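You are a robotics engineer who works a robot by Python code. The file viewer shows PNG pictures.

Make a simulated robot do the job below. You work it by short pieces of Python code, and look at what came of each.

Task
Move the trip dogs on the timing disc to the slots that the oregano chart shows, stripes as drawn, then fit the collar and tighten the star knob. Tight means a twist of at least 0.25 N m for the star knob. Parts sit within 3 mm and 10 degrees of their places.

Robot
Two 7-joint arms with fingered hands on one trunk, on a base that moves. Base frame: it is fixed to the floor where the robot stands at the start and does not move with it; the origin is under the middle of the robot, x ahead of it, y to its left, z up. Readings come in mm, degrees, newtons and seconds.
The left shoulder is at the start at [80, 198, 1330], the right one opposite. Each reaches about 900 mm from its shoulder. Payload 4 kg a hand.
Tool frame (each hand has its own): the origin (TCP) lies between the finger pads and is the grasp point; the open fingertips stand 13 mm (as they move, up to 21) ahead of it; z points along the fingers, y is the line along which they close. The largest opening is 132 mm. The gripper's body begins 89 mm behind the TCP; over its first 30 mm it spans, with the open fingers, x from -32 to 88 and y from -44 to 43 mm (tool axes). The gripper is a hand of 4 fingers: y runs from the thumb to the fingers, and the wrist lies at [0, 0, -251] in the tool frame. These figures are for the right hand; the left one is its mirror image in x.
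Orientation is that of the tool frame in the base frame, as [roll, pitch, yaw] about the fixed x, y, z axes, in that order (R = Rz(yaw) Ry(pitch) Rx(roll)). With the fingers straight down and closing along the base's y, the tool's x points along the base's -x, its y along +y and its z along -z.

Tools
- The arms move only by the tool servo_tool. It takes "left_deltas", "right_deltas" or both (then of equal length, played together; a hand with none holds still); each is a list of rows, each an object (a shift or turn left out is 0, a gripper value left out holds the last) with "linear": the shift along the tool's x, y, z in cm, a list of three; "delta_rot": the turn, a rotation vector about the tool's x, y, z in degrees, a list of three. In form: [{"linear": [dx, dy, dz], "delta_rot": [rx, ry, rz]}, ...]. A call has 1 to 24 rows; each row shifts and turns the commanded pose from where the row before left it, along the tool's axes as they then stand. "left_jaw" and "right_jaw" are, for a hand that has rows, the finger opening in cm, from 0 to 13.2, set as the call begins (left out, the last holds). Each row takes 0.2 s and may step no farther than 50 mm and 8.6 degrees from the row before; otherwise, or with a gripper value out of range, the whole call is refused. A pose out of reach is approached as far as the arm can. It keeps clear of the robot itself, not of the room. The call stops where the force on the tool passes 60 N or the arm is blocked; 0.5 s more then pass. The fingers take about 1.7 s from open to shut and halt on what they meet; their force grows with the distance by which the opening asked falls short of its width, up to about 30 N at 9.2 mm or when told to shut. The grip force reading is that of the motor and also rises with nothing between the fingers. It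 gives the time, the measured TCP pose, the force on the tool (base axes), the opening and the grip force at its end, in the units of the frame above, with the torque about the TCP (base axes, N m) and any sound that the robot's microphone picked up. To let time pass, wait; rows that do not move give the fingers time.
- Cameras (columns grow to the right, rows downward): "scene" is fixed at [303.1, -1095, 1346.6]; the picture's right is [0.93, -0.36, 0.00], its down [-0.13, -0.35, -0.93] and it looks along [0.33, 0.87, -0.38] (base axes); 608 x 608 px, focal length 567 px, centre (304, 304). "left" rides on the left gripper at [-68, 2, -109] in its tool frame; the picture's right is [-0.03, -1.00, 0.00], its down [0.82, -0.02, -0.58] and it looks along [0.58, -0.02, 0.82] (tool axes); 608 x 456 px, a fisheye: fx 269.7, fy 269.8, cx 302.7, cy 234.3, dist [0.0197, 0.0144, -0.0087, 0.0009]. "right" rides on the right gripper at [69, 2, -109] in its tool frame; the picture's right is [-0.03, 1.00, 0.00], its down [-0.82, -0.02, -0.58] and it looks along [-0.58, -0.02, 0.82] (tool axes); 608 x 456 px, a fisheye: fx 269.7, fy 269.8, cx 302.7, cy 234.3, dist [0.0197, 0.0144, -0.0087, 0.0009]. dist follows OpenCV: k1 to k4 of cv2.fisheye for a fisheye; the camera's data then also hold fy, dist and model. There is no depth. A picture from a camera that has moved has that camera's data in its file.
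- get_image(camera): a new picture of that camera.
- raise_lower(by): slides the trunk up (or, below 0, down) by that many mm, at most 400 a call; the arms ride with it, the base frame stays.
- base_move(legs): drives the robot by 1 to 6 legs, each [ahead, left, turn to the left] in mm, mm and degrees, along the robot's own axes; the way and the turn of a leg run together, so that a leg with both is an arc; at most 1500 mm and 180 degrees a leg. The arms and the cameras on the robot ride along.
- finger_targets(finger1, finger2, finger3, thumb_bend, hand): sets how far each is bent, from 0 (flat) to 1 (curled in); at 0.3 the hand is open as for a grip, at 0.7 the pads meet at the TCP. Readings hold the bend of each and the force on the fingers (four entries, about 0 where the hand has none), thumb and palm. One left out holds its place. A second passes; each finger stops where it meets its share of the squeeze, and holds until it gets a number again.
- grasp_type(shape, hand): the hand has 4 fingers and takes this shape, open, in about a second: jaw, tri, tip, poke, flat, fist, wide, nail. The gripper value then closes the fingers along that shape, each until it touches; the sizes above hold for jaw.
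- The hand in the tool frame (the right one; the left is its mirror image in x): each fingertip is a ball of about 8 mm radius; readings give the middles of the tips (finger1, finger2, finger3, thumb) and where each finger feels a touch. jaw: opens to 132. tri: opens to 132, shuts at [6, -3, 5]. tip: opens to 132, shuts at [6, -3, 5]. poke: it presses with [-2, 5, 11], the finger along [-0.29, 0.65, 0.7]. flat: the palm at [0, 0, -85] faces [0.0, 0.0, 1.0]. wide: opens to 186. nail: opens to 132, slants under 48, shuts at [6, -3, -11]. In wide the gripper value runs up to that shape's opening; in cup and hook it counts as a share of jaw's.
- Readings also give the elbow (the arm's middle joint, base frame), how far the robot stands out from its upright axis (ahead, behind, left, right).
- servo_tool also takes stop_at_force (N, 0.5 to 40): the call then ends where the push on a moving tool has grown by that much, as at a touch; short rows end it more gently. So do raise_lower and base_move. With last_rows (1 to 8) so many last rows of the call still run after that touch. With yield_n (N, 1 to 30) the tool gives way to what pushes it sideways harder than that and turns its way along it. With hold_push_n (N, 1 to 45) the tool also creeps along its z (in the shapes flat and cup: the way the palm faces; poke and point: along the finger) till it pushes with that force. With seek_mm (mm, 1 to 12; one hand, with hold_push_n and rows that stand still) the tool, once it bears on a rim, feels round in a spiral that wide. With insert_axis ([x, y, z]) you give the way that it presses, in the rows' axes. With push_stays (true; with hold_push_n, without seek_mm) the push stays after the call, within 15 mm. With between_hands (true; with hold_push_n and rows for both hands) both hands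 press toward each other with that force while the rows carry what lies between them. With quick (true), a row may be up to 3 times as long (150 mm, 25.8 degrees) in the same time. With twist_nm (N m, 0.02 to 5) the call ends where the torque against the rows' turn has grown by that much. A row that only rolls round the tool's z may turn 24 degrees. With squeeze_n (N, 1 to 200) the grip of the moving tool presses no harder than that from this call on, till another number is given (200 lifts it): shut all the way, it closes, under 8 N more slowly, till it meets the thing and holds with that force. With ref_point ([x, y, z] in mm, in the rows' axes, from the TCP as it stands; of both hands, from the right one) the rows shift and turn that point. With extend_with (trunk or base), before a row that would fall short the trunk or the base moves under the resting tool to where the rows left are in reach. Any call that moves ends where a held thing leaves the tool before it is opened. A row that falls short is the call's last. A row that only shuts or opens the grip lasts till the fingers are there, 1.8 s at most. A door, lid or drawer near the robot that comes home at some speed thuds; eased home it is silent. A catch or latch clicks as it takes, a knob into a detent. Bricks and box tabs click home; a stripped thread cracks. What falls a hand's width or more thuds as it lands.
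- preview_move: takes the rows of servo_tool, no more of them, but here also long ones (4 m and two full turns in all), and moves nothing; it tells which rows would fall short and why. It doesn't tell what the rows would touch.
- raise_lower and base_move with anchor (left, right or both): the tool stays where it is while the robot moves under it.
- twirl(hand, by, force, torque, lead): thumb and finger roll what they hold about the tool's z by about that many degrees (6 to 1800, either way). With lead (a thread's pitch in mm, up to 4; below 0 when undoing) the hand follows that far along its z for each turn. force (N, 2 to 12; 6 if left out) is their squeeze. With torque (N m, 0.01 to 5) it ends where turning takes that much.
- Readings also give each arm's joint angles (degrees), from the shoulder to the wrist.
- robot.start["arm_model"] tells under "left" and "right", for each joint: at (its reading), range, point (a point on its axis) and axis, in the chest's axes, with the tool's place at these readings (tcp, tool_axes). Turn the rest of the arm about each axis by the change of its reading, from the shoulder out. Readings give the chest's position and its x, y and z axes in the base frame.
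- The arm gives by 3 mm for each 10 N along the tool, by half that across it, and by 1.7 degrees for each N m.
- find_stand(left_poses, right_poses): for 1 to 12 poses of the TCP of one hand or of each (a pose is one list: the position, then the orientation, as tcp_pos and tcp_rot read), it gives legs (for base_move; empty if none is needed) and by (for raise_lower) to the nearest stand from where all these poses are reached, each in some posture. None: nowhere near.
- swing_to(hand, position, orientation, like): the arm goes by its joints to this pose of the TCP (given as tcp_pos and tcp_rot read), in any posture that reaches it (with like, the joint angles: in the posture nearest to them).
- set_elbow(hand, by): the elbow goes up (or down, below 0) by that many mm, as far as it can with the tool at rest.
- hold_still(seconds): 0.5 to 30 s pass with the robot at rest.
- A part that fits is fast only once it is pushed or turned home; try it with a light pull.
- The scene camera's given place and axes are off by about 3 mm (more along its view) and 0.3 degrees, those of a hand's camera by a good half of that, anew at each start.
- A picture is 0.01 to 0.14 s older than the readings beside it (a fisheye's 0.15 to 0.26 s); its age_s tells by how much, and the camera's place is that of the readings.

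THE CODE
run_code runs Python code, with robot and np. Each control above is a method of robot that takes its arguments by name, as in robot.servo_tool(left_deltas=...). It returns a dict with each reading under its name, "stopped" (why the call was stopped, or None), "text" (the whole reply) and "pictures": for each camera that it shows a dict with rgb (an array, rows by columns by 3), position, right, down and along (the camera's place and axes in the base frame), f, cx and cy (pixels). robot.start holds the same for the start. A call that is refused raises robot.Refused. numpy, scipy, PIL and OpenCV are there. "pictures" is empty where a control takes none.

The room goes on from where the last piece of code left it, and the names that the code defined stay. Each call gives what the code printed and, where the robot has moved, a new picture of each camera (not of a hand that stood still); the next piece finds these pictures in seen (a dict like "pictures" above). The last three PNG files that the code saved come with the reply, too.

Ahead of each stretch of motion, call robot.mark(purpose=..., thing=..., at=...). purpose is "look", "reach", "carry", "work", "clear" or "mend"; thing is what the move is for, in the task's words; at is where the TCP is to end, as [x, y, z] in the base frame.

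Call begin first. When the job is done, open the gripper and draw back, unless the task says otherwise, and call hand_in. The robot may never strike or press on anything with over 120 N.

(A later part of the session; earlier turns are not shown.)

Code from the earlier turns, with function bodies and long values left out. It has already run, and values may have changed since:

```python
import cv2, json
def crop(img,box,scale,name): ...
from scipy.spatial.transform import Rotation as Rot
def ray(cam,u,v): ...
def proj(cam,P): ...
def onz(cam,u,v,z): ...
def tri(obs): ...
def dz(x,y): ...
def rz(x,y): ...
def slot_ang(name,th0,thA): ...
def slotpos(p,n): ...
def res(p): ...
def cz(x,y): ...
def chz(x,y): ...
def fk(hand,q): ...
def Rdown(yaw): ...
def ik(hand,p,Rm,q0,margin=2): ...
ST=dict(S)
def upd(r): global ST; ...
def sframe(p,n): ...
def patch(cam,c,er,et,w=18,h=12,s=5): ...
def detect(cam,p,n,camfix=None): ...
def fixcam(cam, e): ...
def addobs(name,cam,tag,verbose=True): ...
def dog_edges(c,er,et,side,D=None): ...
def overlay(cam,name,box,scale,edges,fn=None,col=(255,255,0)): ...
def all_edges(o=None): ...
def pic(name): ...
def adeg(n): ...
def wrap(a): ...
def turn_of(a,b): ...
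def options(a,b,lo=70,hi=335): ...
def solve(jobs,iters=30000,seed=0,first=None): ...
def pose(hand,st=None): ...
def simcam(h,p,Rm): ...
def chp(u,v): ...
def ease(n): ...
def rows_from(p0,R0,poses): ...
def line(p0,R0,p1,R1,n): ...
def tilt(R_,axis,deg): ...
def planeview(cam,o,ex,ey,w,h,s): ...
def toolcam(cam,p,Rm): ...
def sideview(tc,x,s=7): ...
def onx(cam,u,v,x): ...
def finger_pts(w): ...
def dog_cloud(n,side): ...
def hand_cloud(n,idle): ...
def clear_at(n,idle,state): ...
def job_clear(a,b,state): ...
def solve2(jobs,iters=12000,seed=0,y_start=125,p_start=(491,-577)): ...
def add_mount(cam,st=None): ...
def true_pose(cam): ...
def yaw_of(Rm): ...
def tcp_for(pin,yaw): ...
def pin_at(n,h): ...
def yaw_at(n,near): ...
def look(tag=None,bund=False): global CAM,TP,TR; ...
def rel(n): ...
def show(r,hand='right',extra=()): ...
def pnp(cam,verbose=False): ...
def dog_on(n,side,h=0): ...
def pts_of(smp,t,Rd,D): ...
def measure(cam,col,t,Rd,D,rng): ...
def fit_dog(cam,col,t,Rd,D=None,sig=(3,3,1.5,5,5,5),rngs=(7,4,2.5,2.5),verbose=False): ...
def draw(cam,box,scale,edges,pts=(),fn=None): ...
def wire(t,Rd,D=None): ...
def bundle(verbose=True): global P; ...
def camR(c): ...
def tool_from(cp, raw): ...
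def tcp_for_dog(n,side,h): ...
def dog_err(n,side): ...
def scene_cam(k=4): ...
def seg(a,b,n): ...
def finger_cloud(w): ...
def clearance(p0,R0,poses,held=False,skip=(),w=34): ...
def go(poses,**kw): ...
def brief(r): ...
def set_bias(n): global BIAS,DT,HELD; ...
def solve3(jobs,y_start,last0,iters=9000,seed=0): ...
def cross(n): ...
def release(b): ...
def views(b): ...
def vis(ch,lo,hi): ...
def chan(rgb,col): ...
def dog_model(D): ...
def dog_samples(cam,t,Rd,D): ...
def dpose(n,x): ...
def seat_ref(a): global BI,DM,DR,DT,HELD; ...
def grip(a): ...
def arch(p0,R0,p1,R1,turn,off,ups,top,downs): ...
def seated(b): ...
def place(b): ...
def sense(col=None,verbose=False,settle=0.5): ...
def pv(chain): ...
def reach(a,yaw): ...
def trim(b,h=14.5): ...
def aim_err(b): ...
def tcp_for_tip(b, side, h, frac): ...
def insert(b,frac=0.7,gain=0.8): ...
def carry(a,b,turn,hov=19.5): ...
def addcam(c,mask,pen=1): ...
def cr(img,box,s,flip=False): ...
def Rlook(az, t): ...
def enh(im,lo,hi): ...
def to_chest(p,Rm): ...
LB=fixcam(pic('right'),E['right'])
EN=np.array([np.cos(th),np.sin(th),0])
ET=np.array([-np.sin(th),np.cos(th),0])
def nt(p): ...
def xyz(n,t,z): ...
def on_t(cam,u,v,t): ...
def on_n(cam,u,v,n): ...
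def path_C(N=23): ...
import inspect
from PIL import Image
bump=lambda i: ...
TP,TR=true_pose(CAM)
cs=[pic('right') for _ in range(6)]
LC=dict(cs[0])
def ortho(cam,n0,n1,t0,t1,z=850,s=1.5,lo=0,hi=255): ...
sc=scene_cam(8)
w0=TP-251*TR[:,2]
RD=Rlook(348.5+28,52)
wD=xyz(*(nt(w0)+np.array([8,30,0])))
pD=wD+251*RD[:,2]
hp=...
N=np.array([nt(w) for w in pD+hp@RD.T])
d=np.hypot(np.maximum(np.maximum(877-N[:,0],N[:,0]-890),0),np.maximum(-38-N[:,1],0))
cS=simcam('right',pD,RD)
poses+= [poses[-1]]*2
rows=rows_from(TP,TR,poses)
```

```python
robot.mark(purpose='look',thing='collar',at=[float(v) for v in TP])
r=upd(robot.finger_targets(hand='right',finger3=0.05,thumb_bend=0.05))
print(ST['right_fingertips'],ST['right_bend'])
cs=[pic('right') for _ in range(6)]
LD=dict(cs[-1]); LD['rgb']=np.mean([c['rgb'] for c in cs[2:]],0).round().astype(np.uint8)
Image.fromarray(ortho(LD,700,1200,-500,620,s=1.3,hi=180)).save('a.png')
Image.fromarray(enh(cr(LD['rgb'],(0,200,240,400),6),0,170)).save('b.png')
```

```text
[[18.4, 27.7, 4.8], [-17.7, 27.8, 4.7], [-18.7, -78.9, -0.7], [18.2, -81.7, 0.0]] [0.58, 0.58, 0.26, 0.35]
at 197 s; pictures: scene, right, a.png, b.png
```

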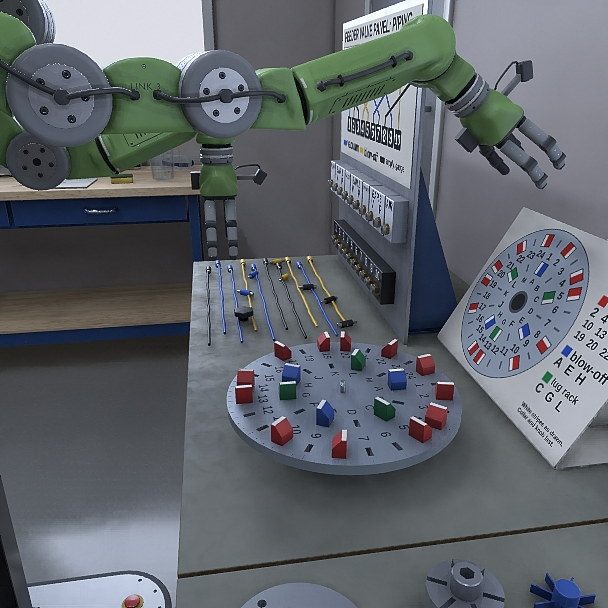

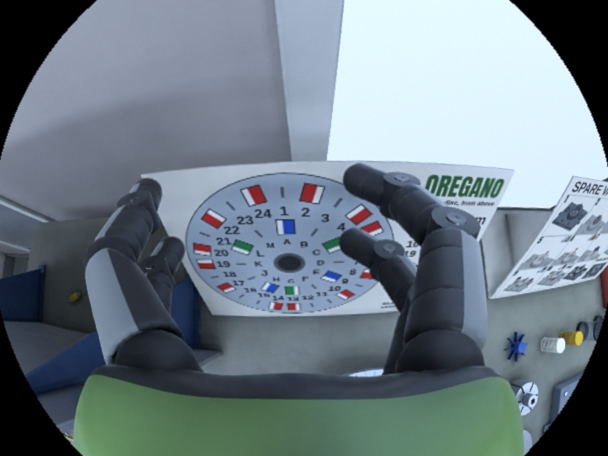

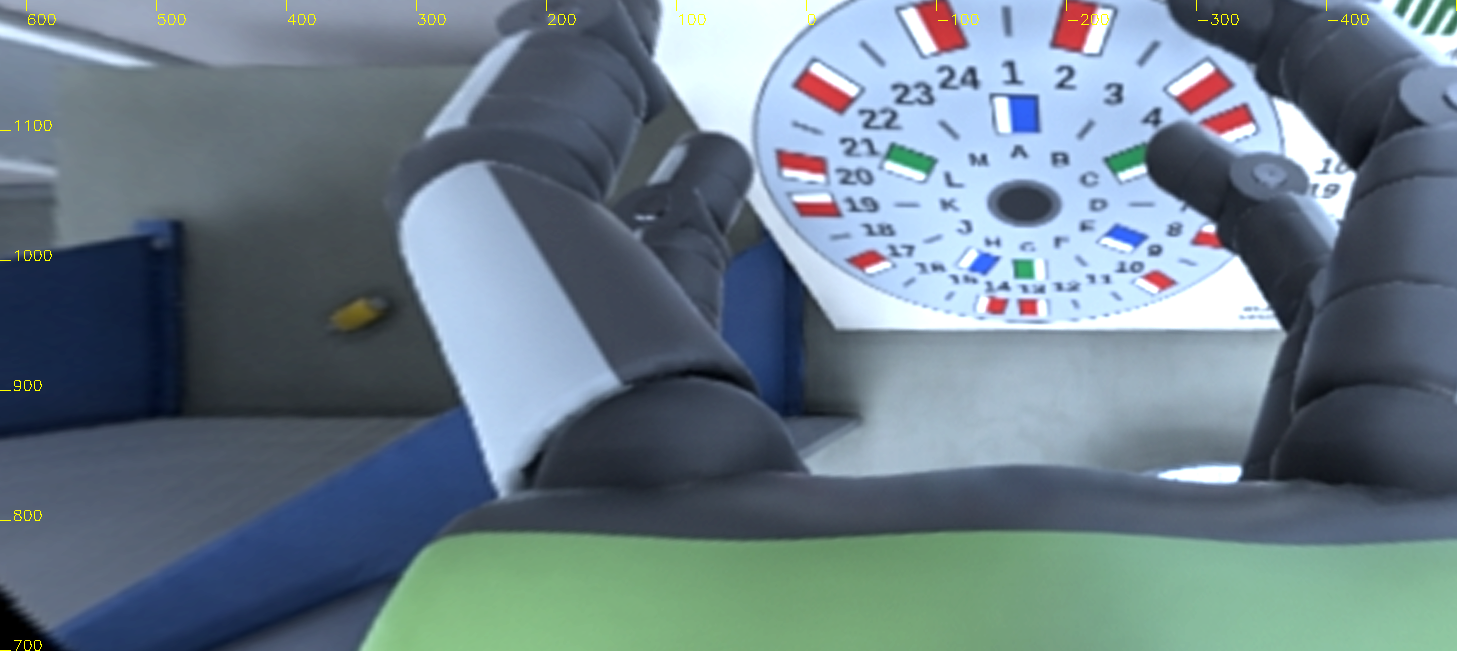

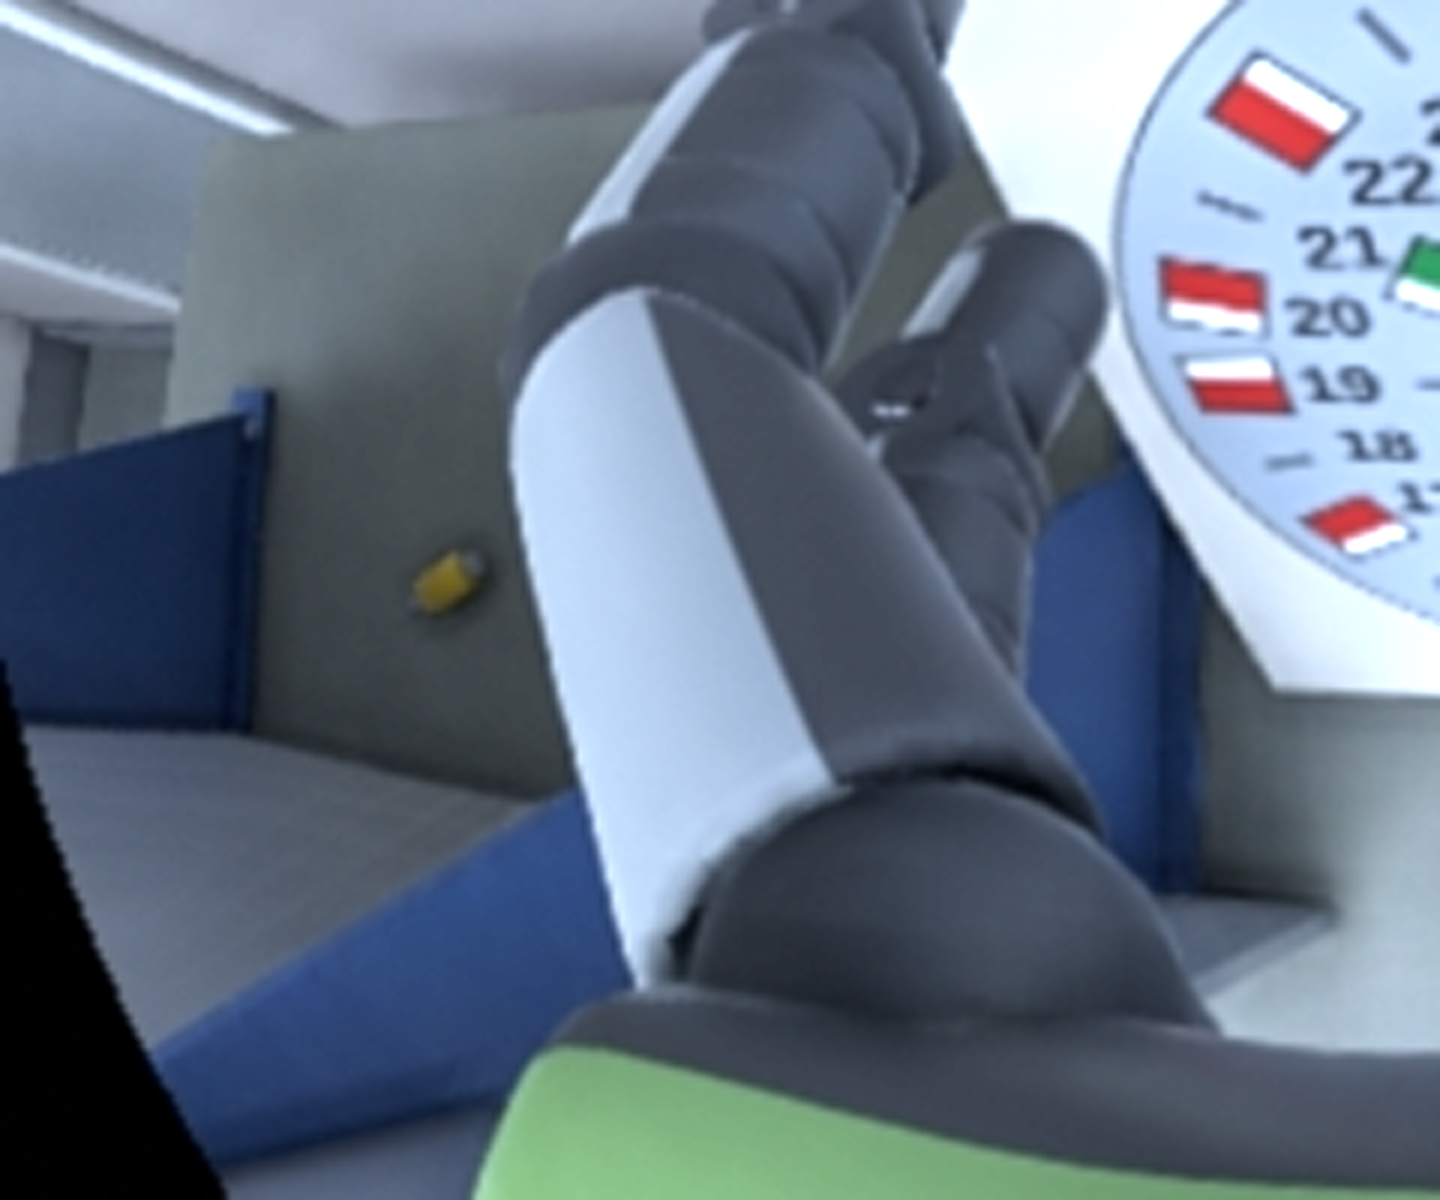

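```python
CAM=pic('right'); TP,TR=true_pose(CAM); w0=TP-251*TR[:,2]
hp=np.array([[x,y,z] for x in(-35,35) for y,z in ((-120,-10),(-95,-40),(-70,-70),(-46,-100),(60,-40),(40,13))],float)
hp=np.vstack([hp,[[x,y,z] for x in(-35,88) for y in(-46,46) for z in (-89,-110,-138,-170)],[[x,y,z] for x in(-45,45) for y in(-45,45) for z in (-200,-251)]])
def vis_gusset(c,q):
    c=nt(c); f=(6-c[1])/(q[1]-c[1]); z=c[2]+(855-c[2])*f; n=c[0]+(q[0]-c[0])*f
    return z>1181-(n-900)*2.76
for dy,dt,ro,sh in [(12,0,0,0),(12,0,15,0),(10,5,20,20),(8,8,25,40),(0,10,30,70),(0,15,25,80)]:
    RD=Rlook(348.5+dy,50+dt)@Rot.from_euler('z',ro,degrees=True).as_matrix(); wD=xyz(*(nt(w0)+np.array([0,sh,0]))); pD=wD+251*RD[:,2]
    N=np.array([nt(w) for w in pD+hp@RD.T])
    d=np.hypot(np.maximum(np.maximum(877-N[:,0],N[:,0]-890),0),np.maximum(-38-N[:,1],0))
    cS=simcam('right',pD,RD)
    poses=line(TP,TR,pD,RD,6)
    pv=robot.preview_move(right_deltas=rows_from(TP,TR,poses))['text'].split('\n')[0][:110]
    hid=np.mean([not vis_gusset(cS['position'],(n,t)) for n in range(910,1140,10) for t in range(35,220,10)])
    print((dy,dt,ro,sh),'panel',round(d.min()),'cam',nt(cS['position']),'hid',round(hid,2),[proj(cS,xyz(*q,850)).round().tolist() for q in [(950,60),(1140,60),(920,220),(1140,220)]],pv)
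```

```text
(12, 0, 0, 0) panel 58 cam [ 963.8 -168.6 1336.6] hid 0.15 [[189.0, 285.0], [214.0, 193.0], [123.0, 280.0], [152.0, 184.0]] every row is in reach
(12, 0, 15, 0) panel 65 cam [ 965.9 -185.9 1334.7] hid 0.17 [[234.0, 303.0], [240.0, 210.0], [171.0, 310.0], [180.0, 215.0]] every row is in reach
(10, 5, 20, 20) panel 67 cam [ 969.2 -176.3 1346.4] hid 0.15 [[264.0, 333.0], [263.0, 242.0], [201.0, 345.0], [203.0, 250.0]] every row is in reach
(8, 8, 25, 40) panel 54 cam [ 970.1 -166.9 1352.4] hid 0.14 [[294.0, 352.0], [285.0, 261.0], [230.0, 368.0], [225.0, 274.0]] every row is in reach
(0, 10, 30, 70) panel 34 cam [ 966.9 -163.4 1355.4] hid 0.13 [[324.0, 373.0], [299.0, 285.0], [263.0, 400.0], [242.0, 309.0]] every row is in reach
(0, 15, 25, 80) panel 25 cam [ 969.2 -148.2 1371. ] hid 0.11 [[317.0, 394.0], [299.0, 306.0], [252.0, 417.0], [239.0, 323.0]] every row is in reach
at 197 s; pictures: scene
```

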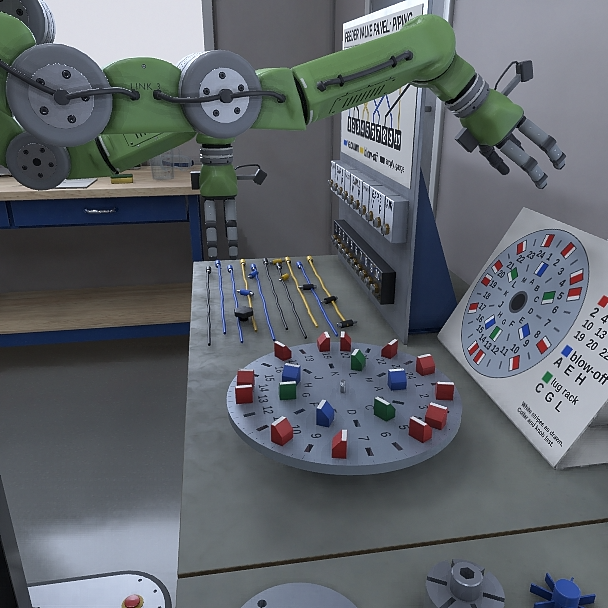

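```python
dy,dt,ro,sh=(11,4,20,32)
RD=Rlook(348.5+dy,50+dt)@Rot.from_euler('z',ro,degrees=True).as_matrix(); wD=xyz(*(nt(w0)+np.array([5,sh,0]))); pD=wD+251*RD[:,2]
N=np.array([nt(w) for w in pD+hp@RD.T])
d=np.hypot(np.maximum(np.maximum(877-N[:,0],N[:,0]-890),0),np.maximum(-38-N[:,1],0)); print(d.min())
assert d.min()>45
poses=line(TP,TR,pD,RD,6)
robot.mark(purpose='look',thing='collar',at=[float(v) for v in pD])
go(poses)
print(ST['right_fingertips'],ST['right_bend'],ST['right_joint angles'],ST['stopped'])
cs=[pic('right') for _ in range(6)]
LE=dict(cs[-1]); LE['rgb']=np.mean([c['rgb'] for c in cs[2:]],0).round().astype(np.uint8)
CAM=LE; TP,TR=true_pose(CAM)
Image.fromarray(ortho(LE,700,1200,-500,620,s=1.3,hi=180)).save('a.png')
Image.fromarray(enh(cr(LE['rgb'],(80,190,340,400),5),0,170)).save('b.png')
```

```text
59.833132396944144
[[18.4, 27.7, 4.8], [-17.7, 27.8, 4.7], [-17.1, -99.5, -10.1], [17.5, -98.6, -9.5]] [0.58, 0.58, 0.05, 0.21] [-17.2, 60.6, 15.8, 27.4, 157.5, 58.7, -77.7] None
at 200 s; pictures: scene, right, a.png, b.png
```

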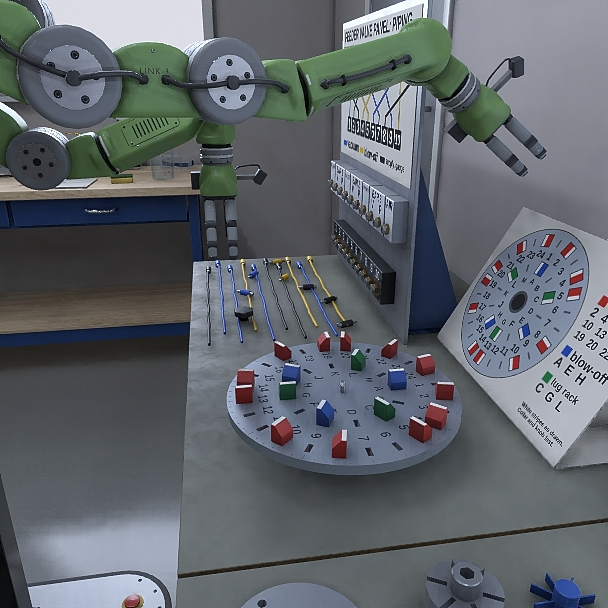

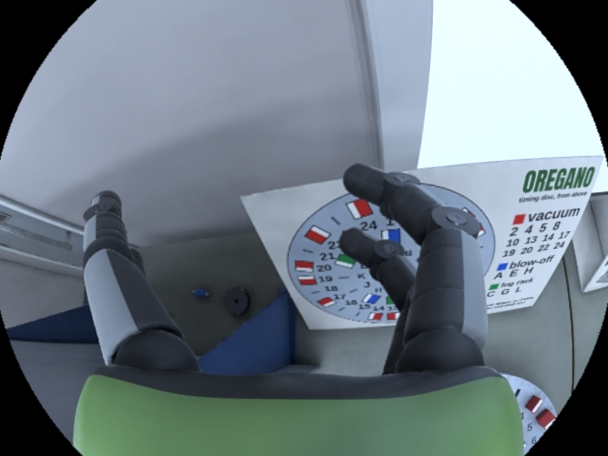

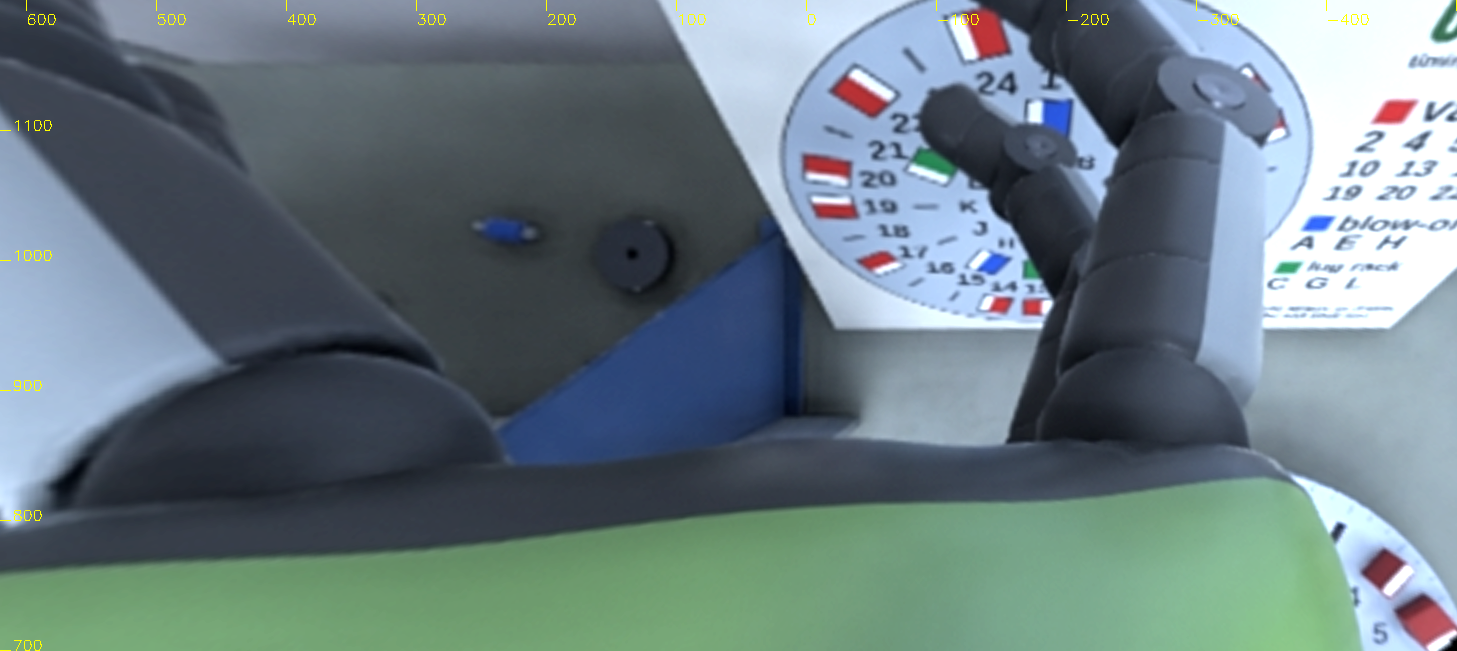

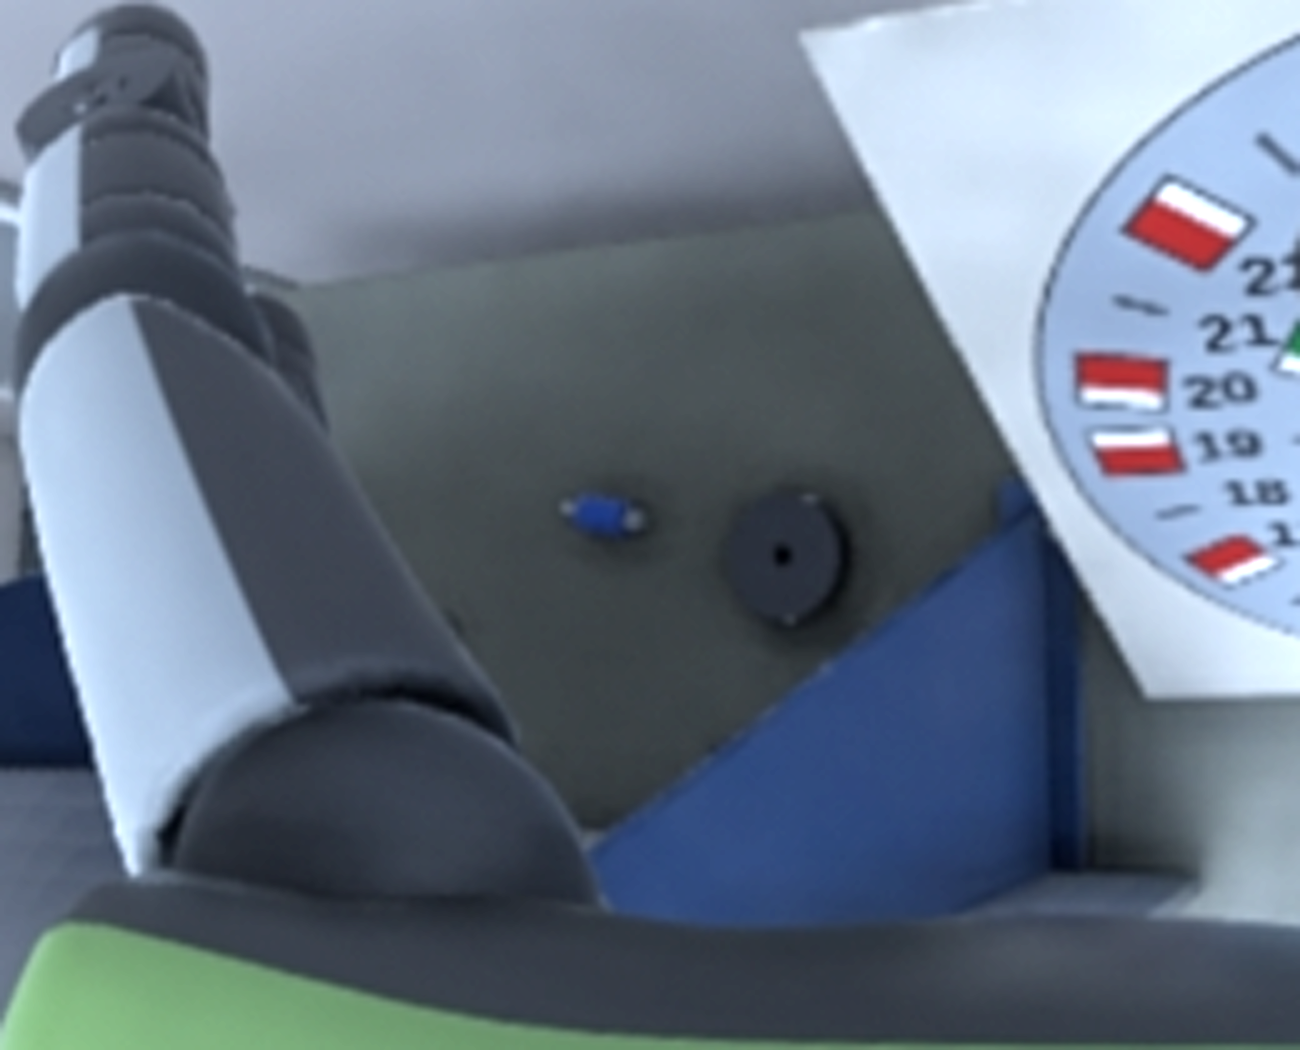

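```python
am=robot.start['arm_model']
print(am['right'])
print(robot.start['text'])
L=pic('left'); 
Image.fromarray(enh(cr(L['rgb'],(250,160,450,400),5),0,200)).save('a.png')
Image.fromarray(enh(cr(LB['rgb'],(60,0,608,340),3),0,200)).save('b.png')
Image.fromarray(enh(cr(LE['rgb'],(215,280,260,325),20),20,110)).save('c.png')
```

```text
{'at': [33.29, -38.21, 91.69, 64.61, 105.84, 163.87, -17.46], 'range': [[-107.0, 107.0], [-66.0, 124.0], [-26.0, 95.0], [2.0, 147.0], [-164.0, 164.0], [-164.0, 164.0], [-172.0, 172.0]], 'point': [[77.6, -196.0, 100.5], [77.8, -196.1, 0.5], [-8.8, -139.3, -131.7], [122.0, -225.2, -202.4], [208.2, -281.7, -188.0], [361.1, -382.1, -90.0], [361.2, -382.2, -160.0]], 'axis': [[0.0016, -0.001, -1.0], [-0.5488, -0.8359, 0.0], [-0.5488, -0.8359, 0.0], [-0.5488, -0.8359, 0.0], [0.7367, -0.4837, 0.4725], [0.8272, -0.2604, -0.4979], [0.0024, -0.0012, -1.0]], 'slides': [False, False, False, False, False, False, False], 'tcp': [361.7, -382.4, -341.3], 'tool_axes': [[-1.0, 0.0, -0.0024], [0.0, 1.0, -0.0012], [0.0024, -0.0012, -1.0]]}
t: 0.0
left_tcp_pos: [455.5, -57.8, 986.2]
left_tcp_rot: [179.9, -0.1, -179.9]
left_force: [1.5, -0.2, 0.3]
left_ft_torque: [0.03, 0.01, -0.02]
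left_width: 131.9
left_grasp_force: 0.0
left_shape: jaw
left_bend: [0.3, 0.3, 0.3, 0.3]
left_finger forces: [0.0, 0.0, 0.0, 0.0, 0.1, 0.1]
left_fingertips: [[-17.6, 74.5, 5.6], [17.7, 74.5, 4.5], [17.6, -74.5, 4.8], [-18.2, -74.5, 5.2]]
left_joint angles: [-34.3, -0.8, 67.2, 51.6, 106.3, 163.3, -129.4]
left_elbow: [216.7, 105.5, 1127.4]
right_tcp_pos: [364.8, -383.7, 986.0]
right_tcp_rot: [179.9, -0.1, 180.0]
right_force: [-0.2, 0.1, 0.7]
right_ft_torque: [0.01, 0.03, -0.02]
right_width: 132.0
right_grasp_force: 0.1
right_shape: jaw
right_bend: [0.3, 0.3, 0.3, 0.3]
right_finger forces: [0.2, 0.0, 0.0, 0.1, 0.0, 0.0]
right_fingertips: [[18.5, 73.4, 4.7], [-18.1, 74.0, 4.9], [-18.1, -74.3, 5.4], [17.9, -74.3, 4.9]]
right_joint angles: [33.3, -38.2, 91.7, 64.6, 105.8, 163.9, -17.5]
right_elbow: [121.0, -225.1, 1127.0]
trunk travel left (down, up): [-739.0, 101.0]
robot x, y, heading: [0.2, -2.9, 0.0]
stands out: [550.0, 275.0, 291.0, 467.0]
chest position: [1.5, -1.0, 1330.1]
chest axes: [[1.0, 0.0, -0.0016], [0.0, 1.0, 0.001], [0.0016, -0.001, 1.0]]
at 200 s; pictures: a.png, b.png, c.png
```

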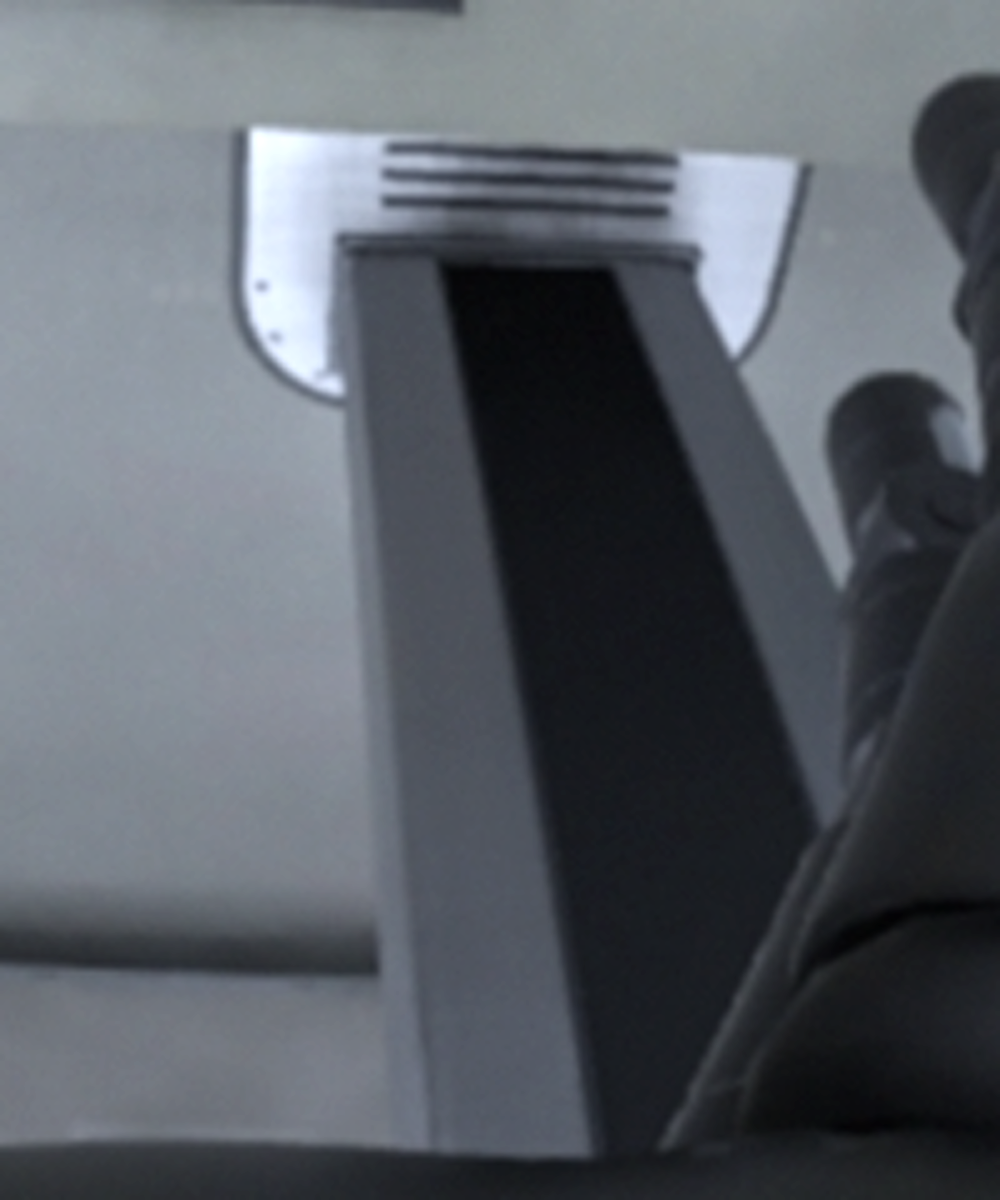

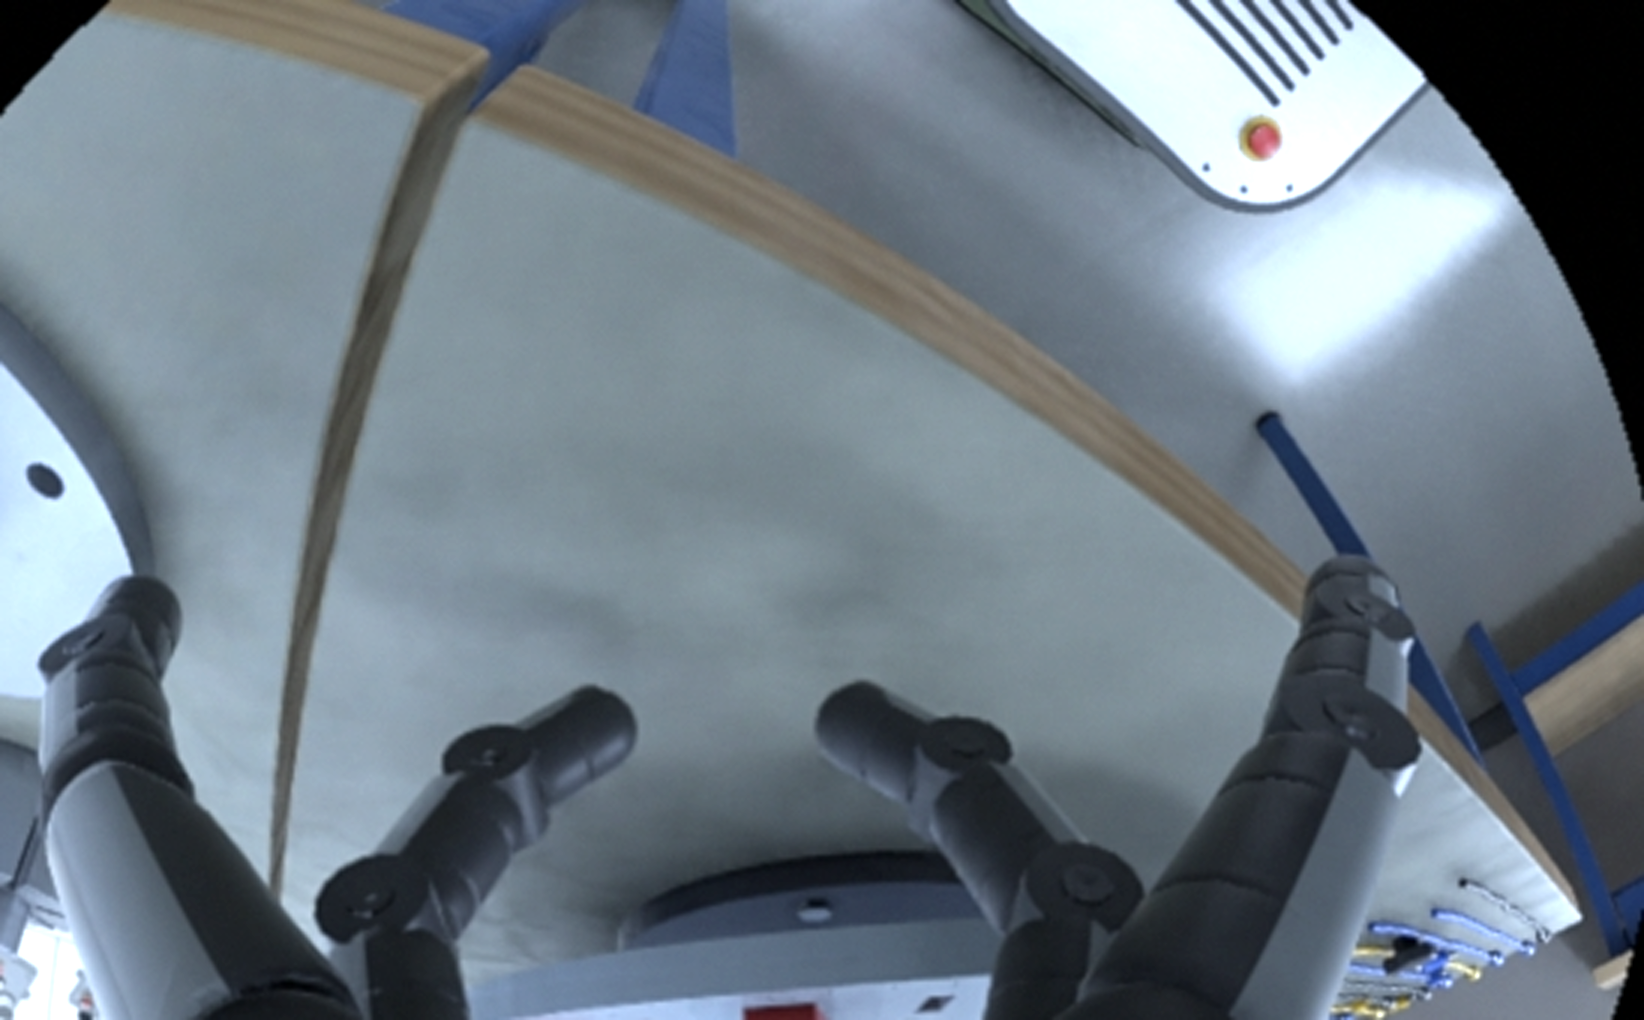

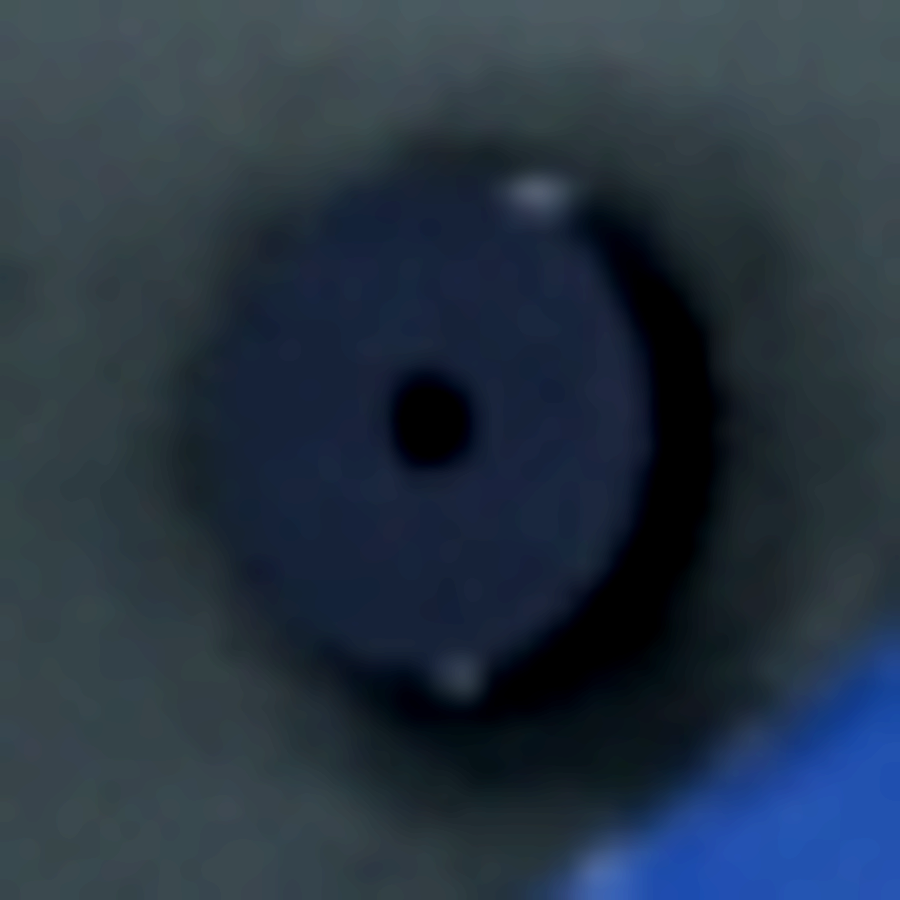

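```python
bx,by,bh=ST['robot x, y, heading']
def rob(p):
    c,s=np.cos(np.radians(bh)),np.sin(np.radians(bh)); d=np.array(p[:2])-[bx,by]
    return np.array([c*d[0]+s*d[1],-s*d[0]+c*d[1],p[2]])
sc=scene_cam(8)
p,e=tri([(sc,131.8,601),(LB,480.7,46.7)]); print('estop',rob(p),e)
for zb in (p[2]-25,):
    for nm,c,uv in [('col L',L,(318,208)),('col R',L,(390,210)),('base left edge',L,(297,200)),('base right',L,(410,200)),('base back',L,(318,241)),
                    ('base front',LB,(60+1420/3,80/3)),('base front2',LB,(60+1340/3,168/3)),('base right',LB,(60+1150/3,150/3)),('base right2',LB,(60+1000/3,10/3))]:
        print(nm,rob(onz(c,*uv,zb)))
# column front-right edge seen in scene and left cam
def plane(c,a,b):
    o,d1=ray(c,*a); _,d2=ray(c,*b); n=np.cross(d1,d2); return n/np.linalg.norm(n),o
Image.fromarray(enh(cr(sc['rgb'],(0,400,220,608),5),0,200)).save('a.png')
Image.fromarray(enh(cr(sc['rgb'],(0,0,360,400),3),0,200)).save('b.png')
Image.fromarray(enh(np.hstack([cr(LE['rgb'],(0,150,120,380),5),cr(LC['rgb'],(0,150,120,380),5)]),0,220)).save('c.png')
```

```text
estop [149.2 111.5 278. ] [1.1896416533634688, 1.1896416533633887]
col L [-56.7 145.6 253. ]
col R [ -55.5 -144.5  253. ]
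base left edge [-23.7 227.1 253. ]
base right [  -5.8 -220.5  253. ]
base back [-215.4  136.9  253. ]
base front [-30.1 208.8 253. ]
base front2 [100.5 215.8 253. ]
base right [232.4  50.  253. ]
base right2 [ 222.8 -137.3  253. ]
at 200 s; pictures: a.png, b.png, c.png
```

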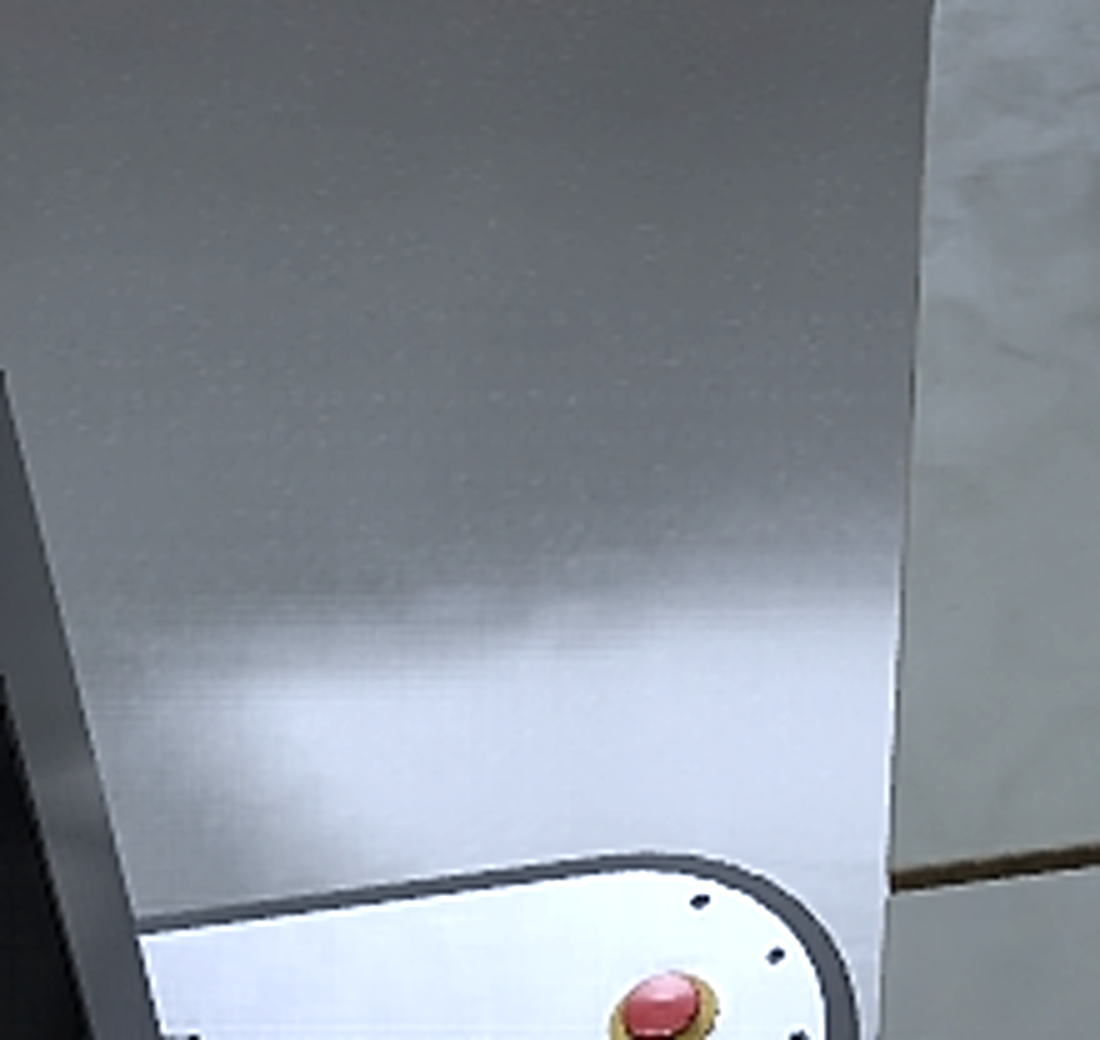

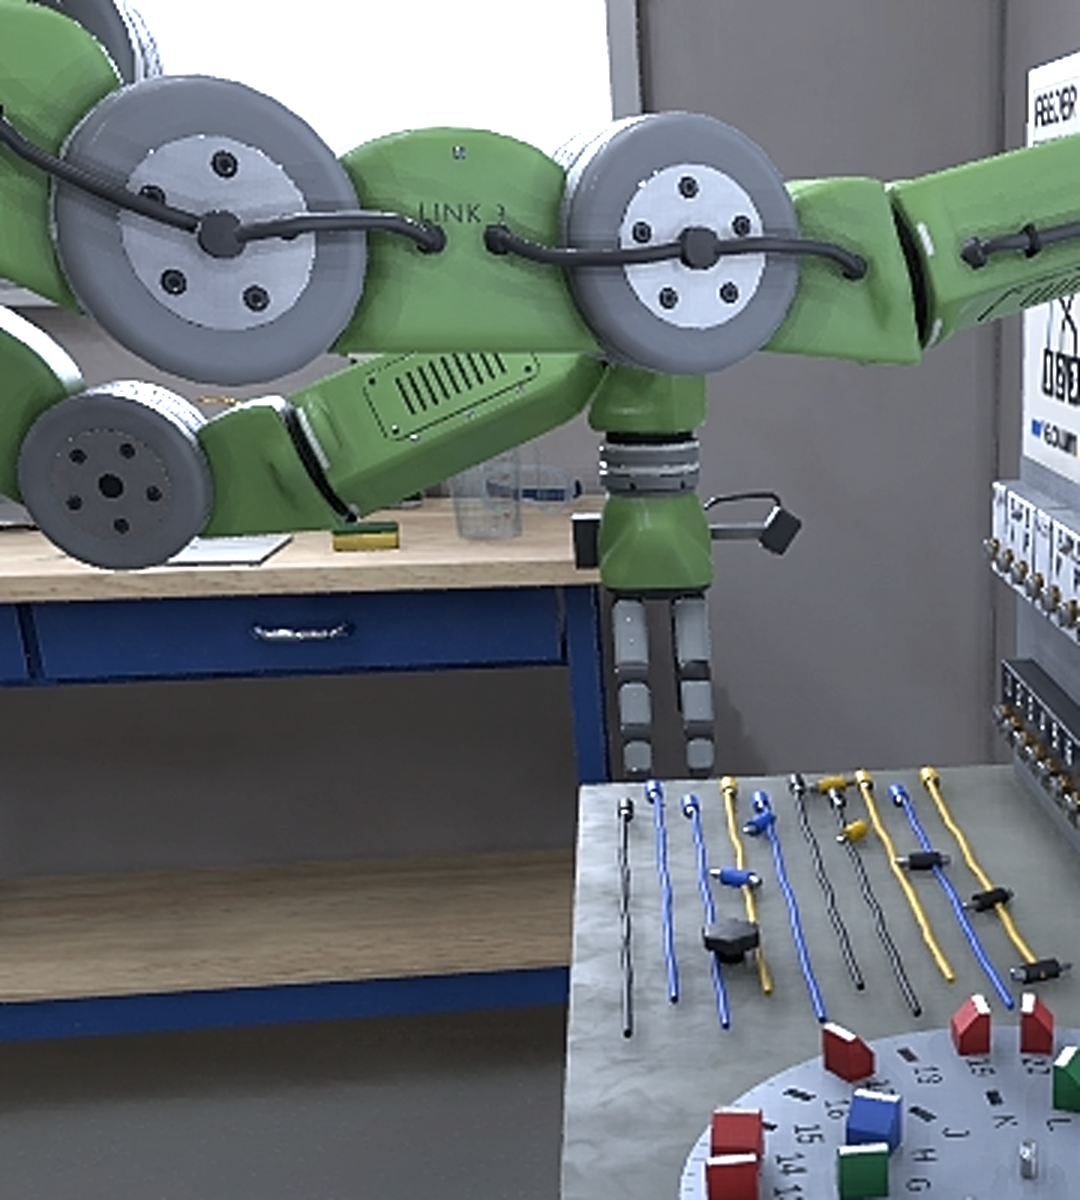

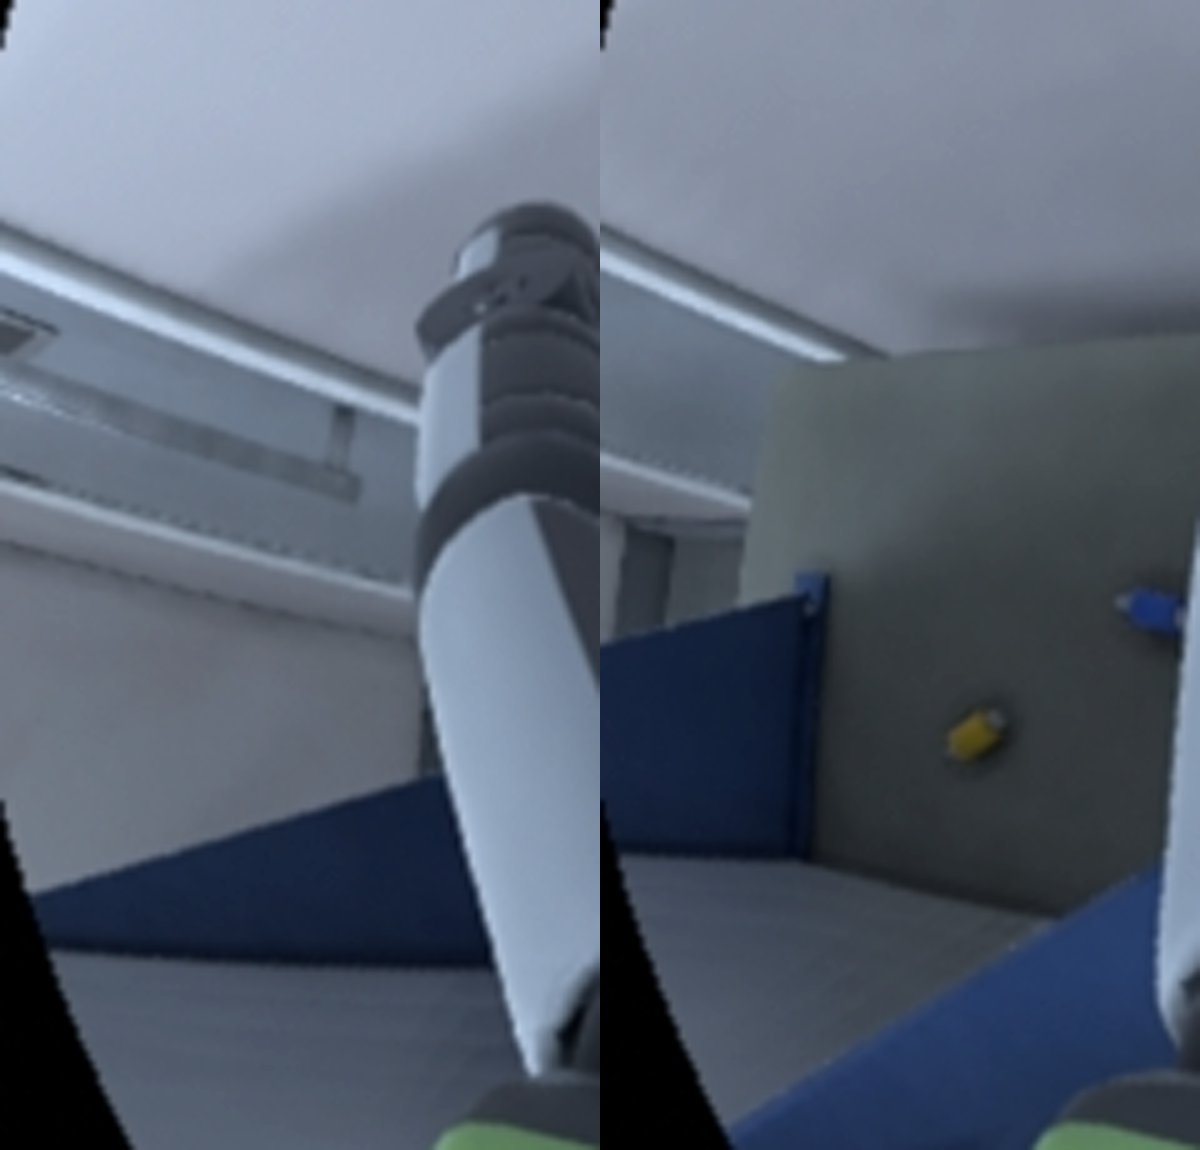

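```python
print('leg main L foot',nt(onz(LB,60+1268/3,418/3,0)))
print('side leg foot',nt(onz(LB,60+1476/3,626/3,0)))
# side bench top front-right corner: scene & LB
for uv in [(0,601/3),(200,590/3)]:
    print([nt(onz(sc,*uv,z)) for z in (800,850,900)])
print('shelf rail bottom',[nt(onz(sc,0,1040/3,z)) for z in (100,150,200)])
print('room corner floor LC',nt(onz(LC,14,256,0)),nt(onz(LC,14,290,0)))
Image.fromarray(enh(cr(LB['rgb'],(440,100,608,400),4),0,160)).save('a.png')
Image.fromarray(enh(cr(sc['rgb'],(320,0,560,340),4),0,220)).save('b.png')
Image.fromarray(enh(cr(L['rgb'],(0,120,220,456),4),0,160)).save('c.png')
```

```text
leg main L foot [507.8 523.3   0. ]
side leg foot [ 423. 1606.    0.]
[array([-475.5, 1867.4,  800. ]), array([-385.2, 1604.2,  850. ]), array([-294.8, 1341. ,  900. ])]
[array([ 460.6, 1797.3,  800. ]), array([ 465.4, 1540.5,  850. ]), array([ 470.2, 1283.8,  900. ])]
shelf rail bottom [array([-566.6, 1734.4,  100. ]), array([-523.3, 1624.3,  150. ]), array([-480. , 1514.2,  200. ])]
room corner floor LC [1194.6 2188.8   -0. ] [ 919.6 2118.7    0. ]
at 200 s; pictures: a.png, b.png, c.png
```

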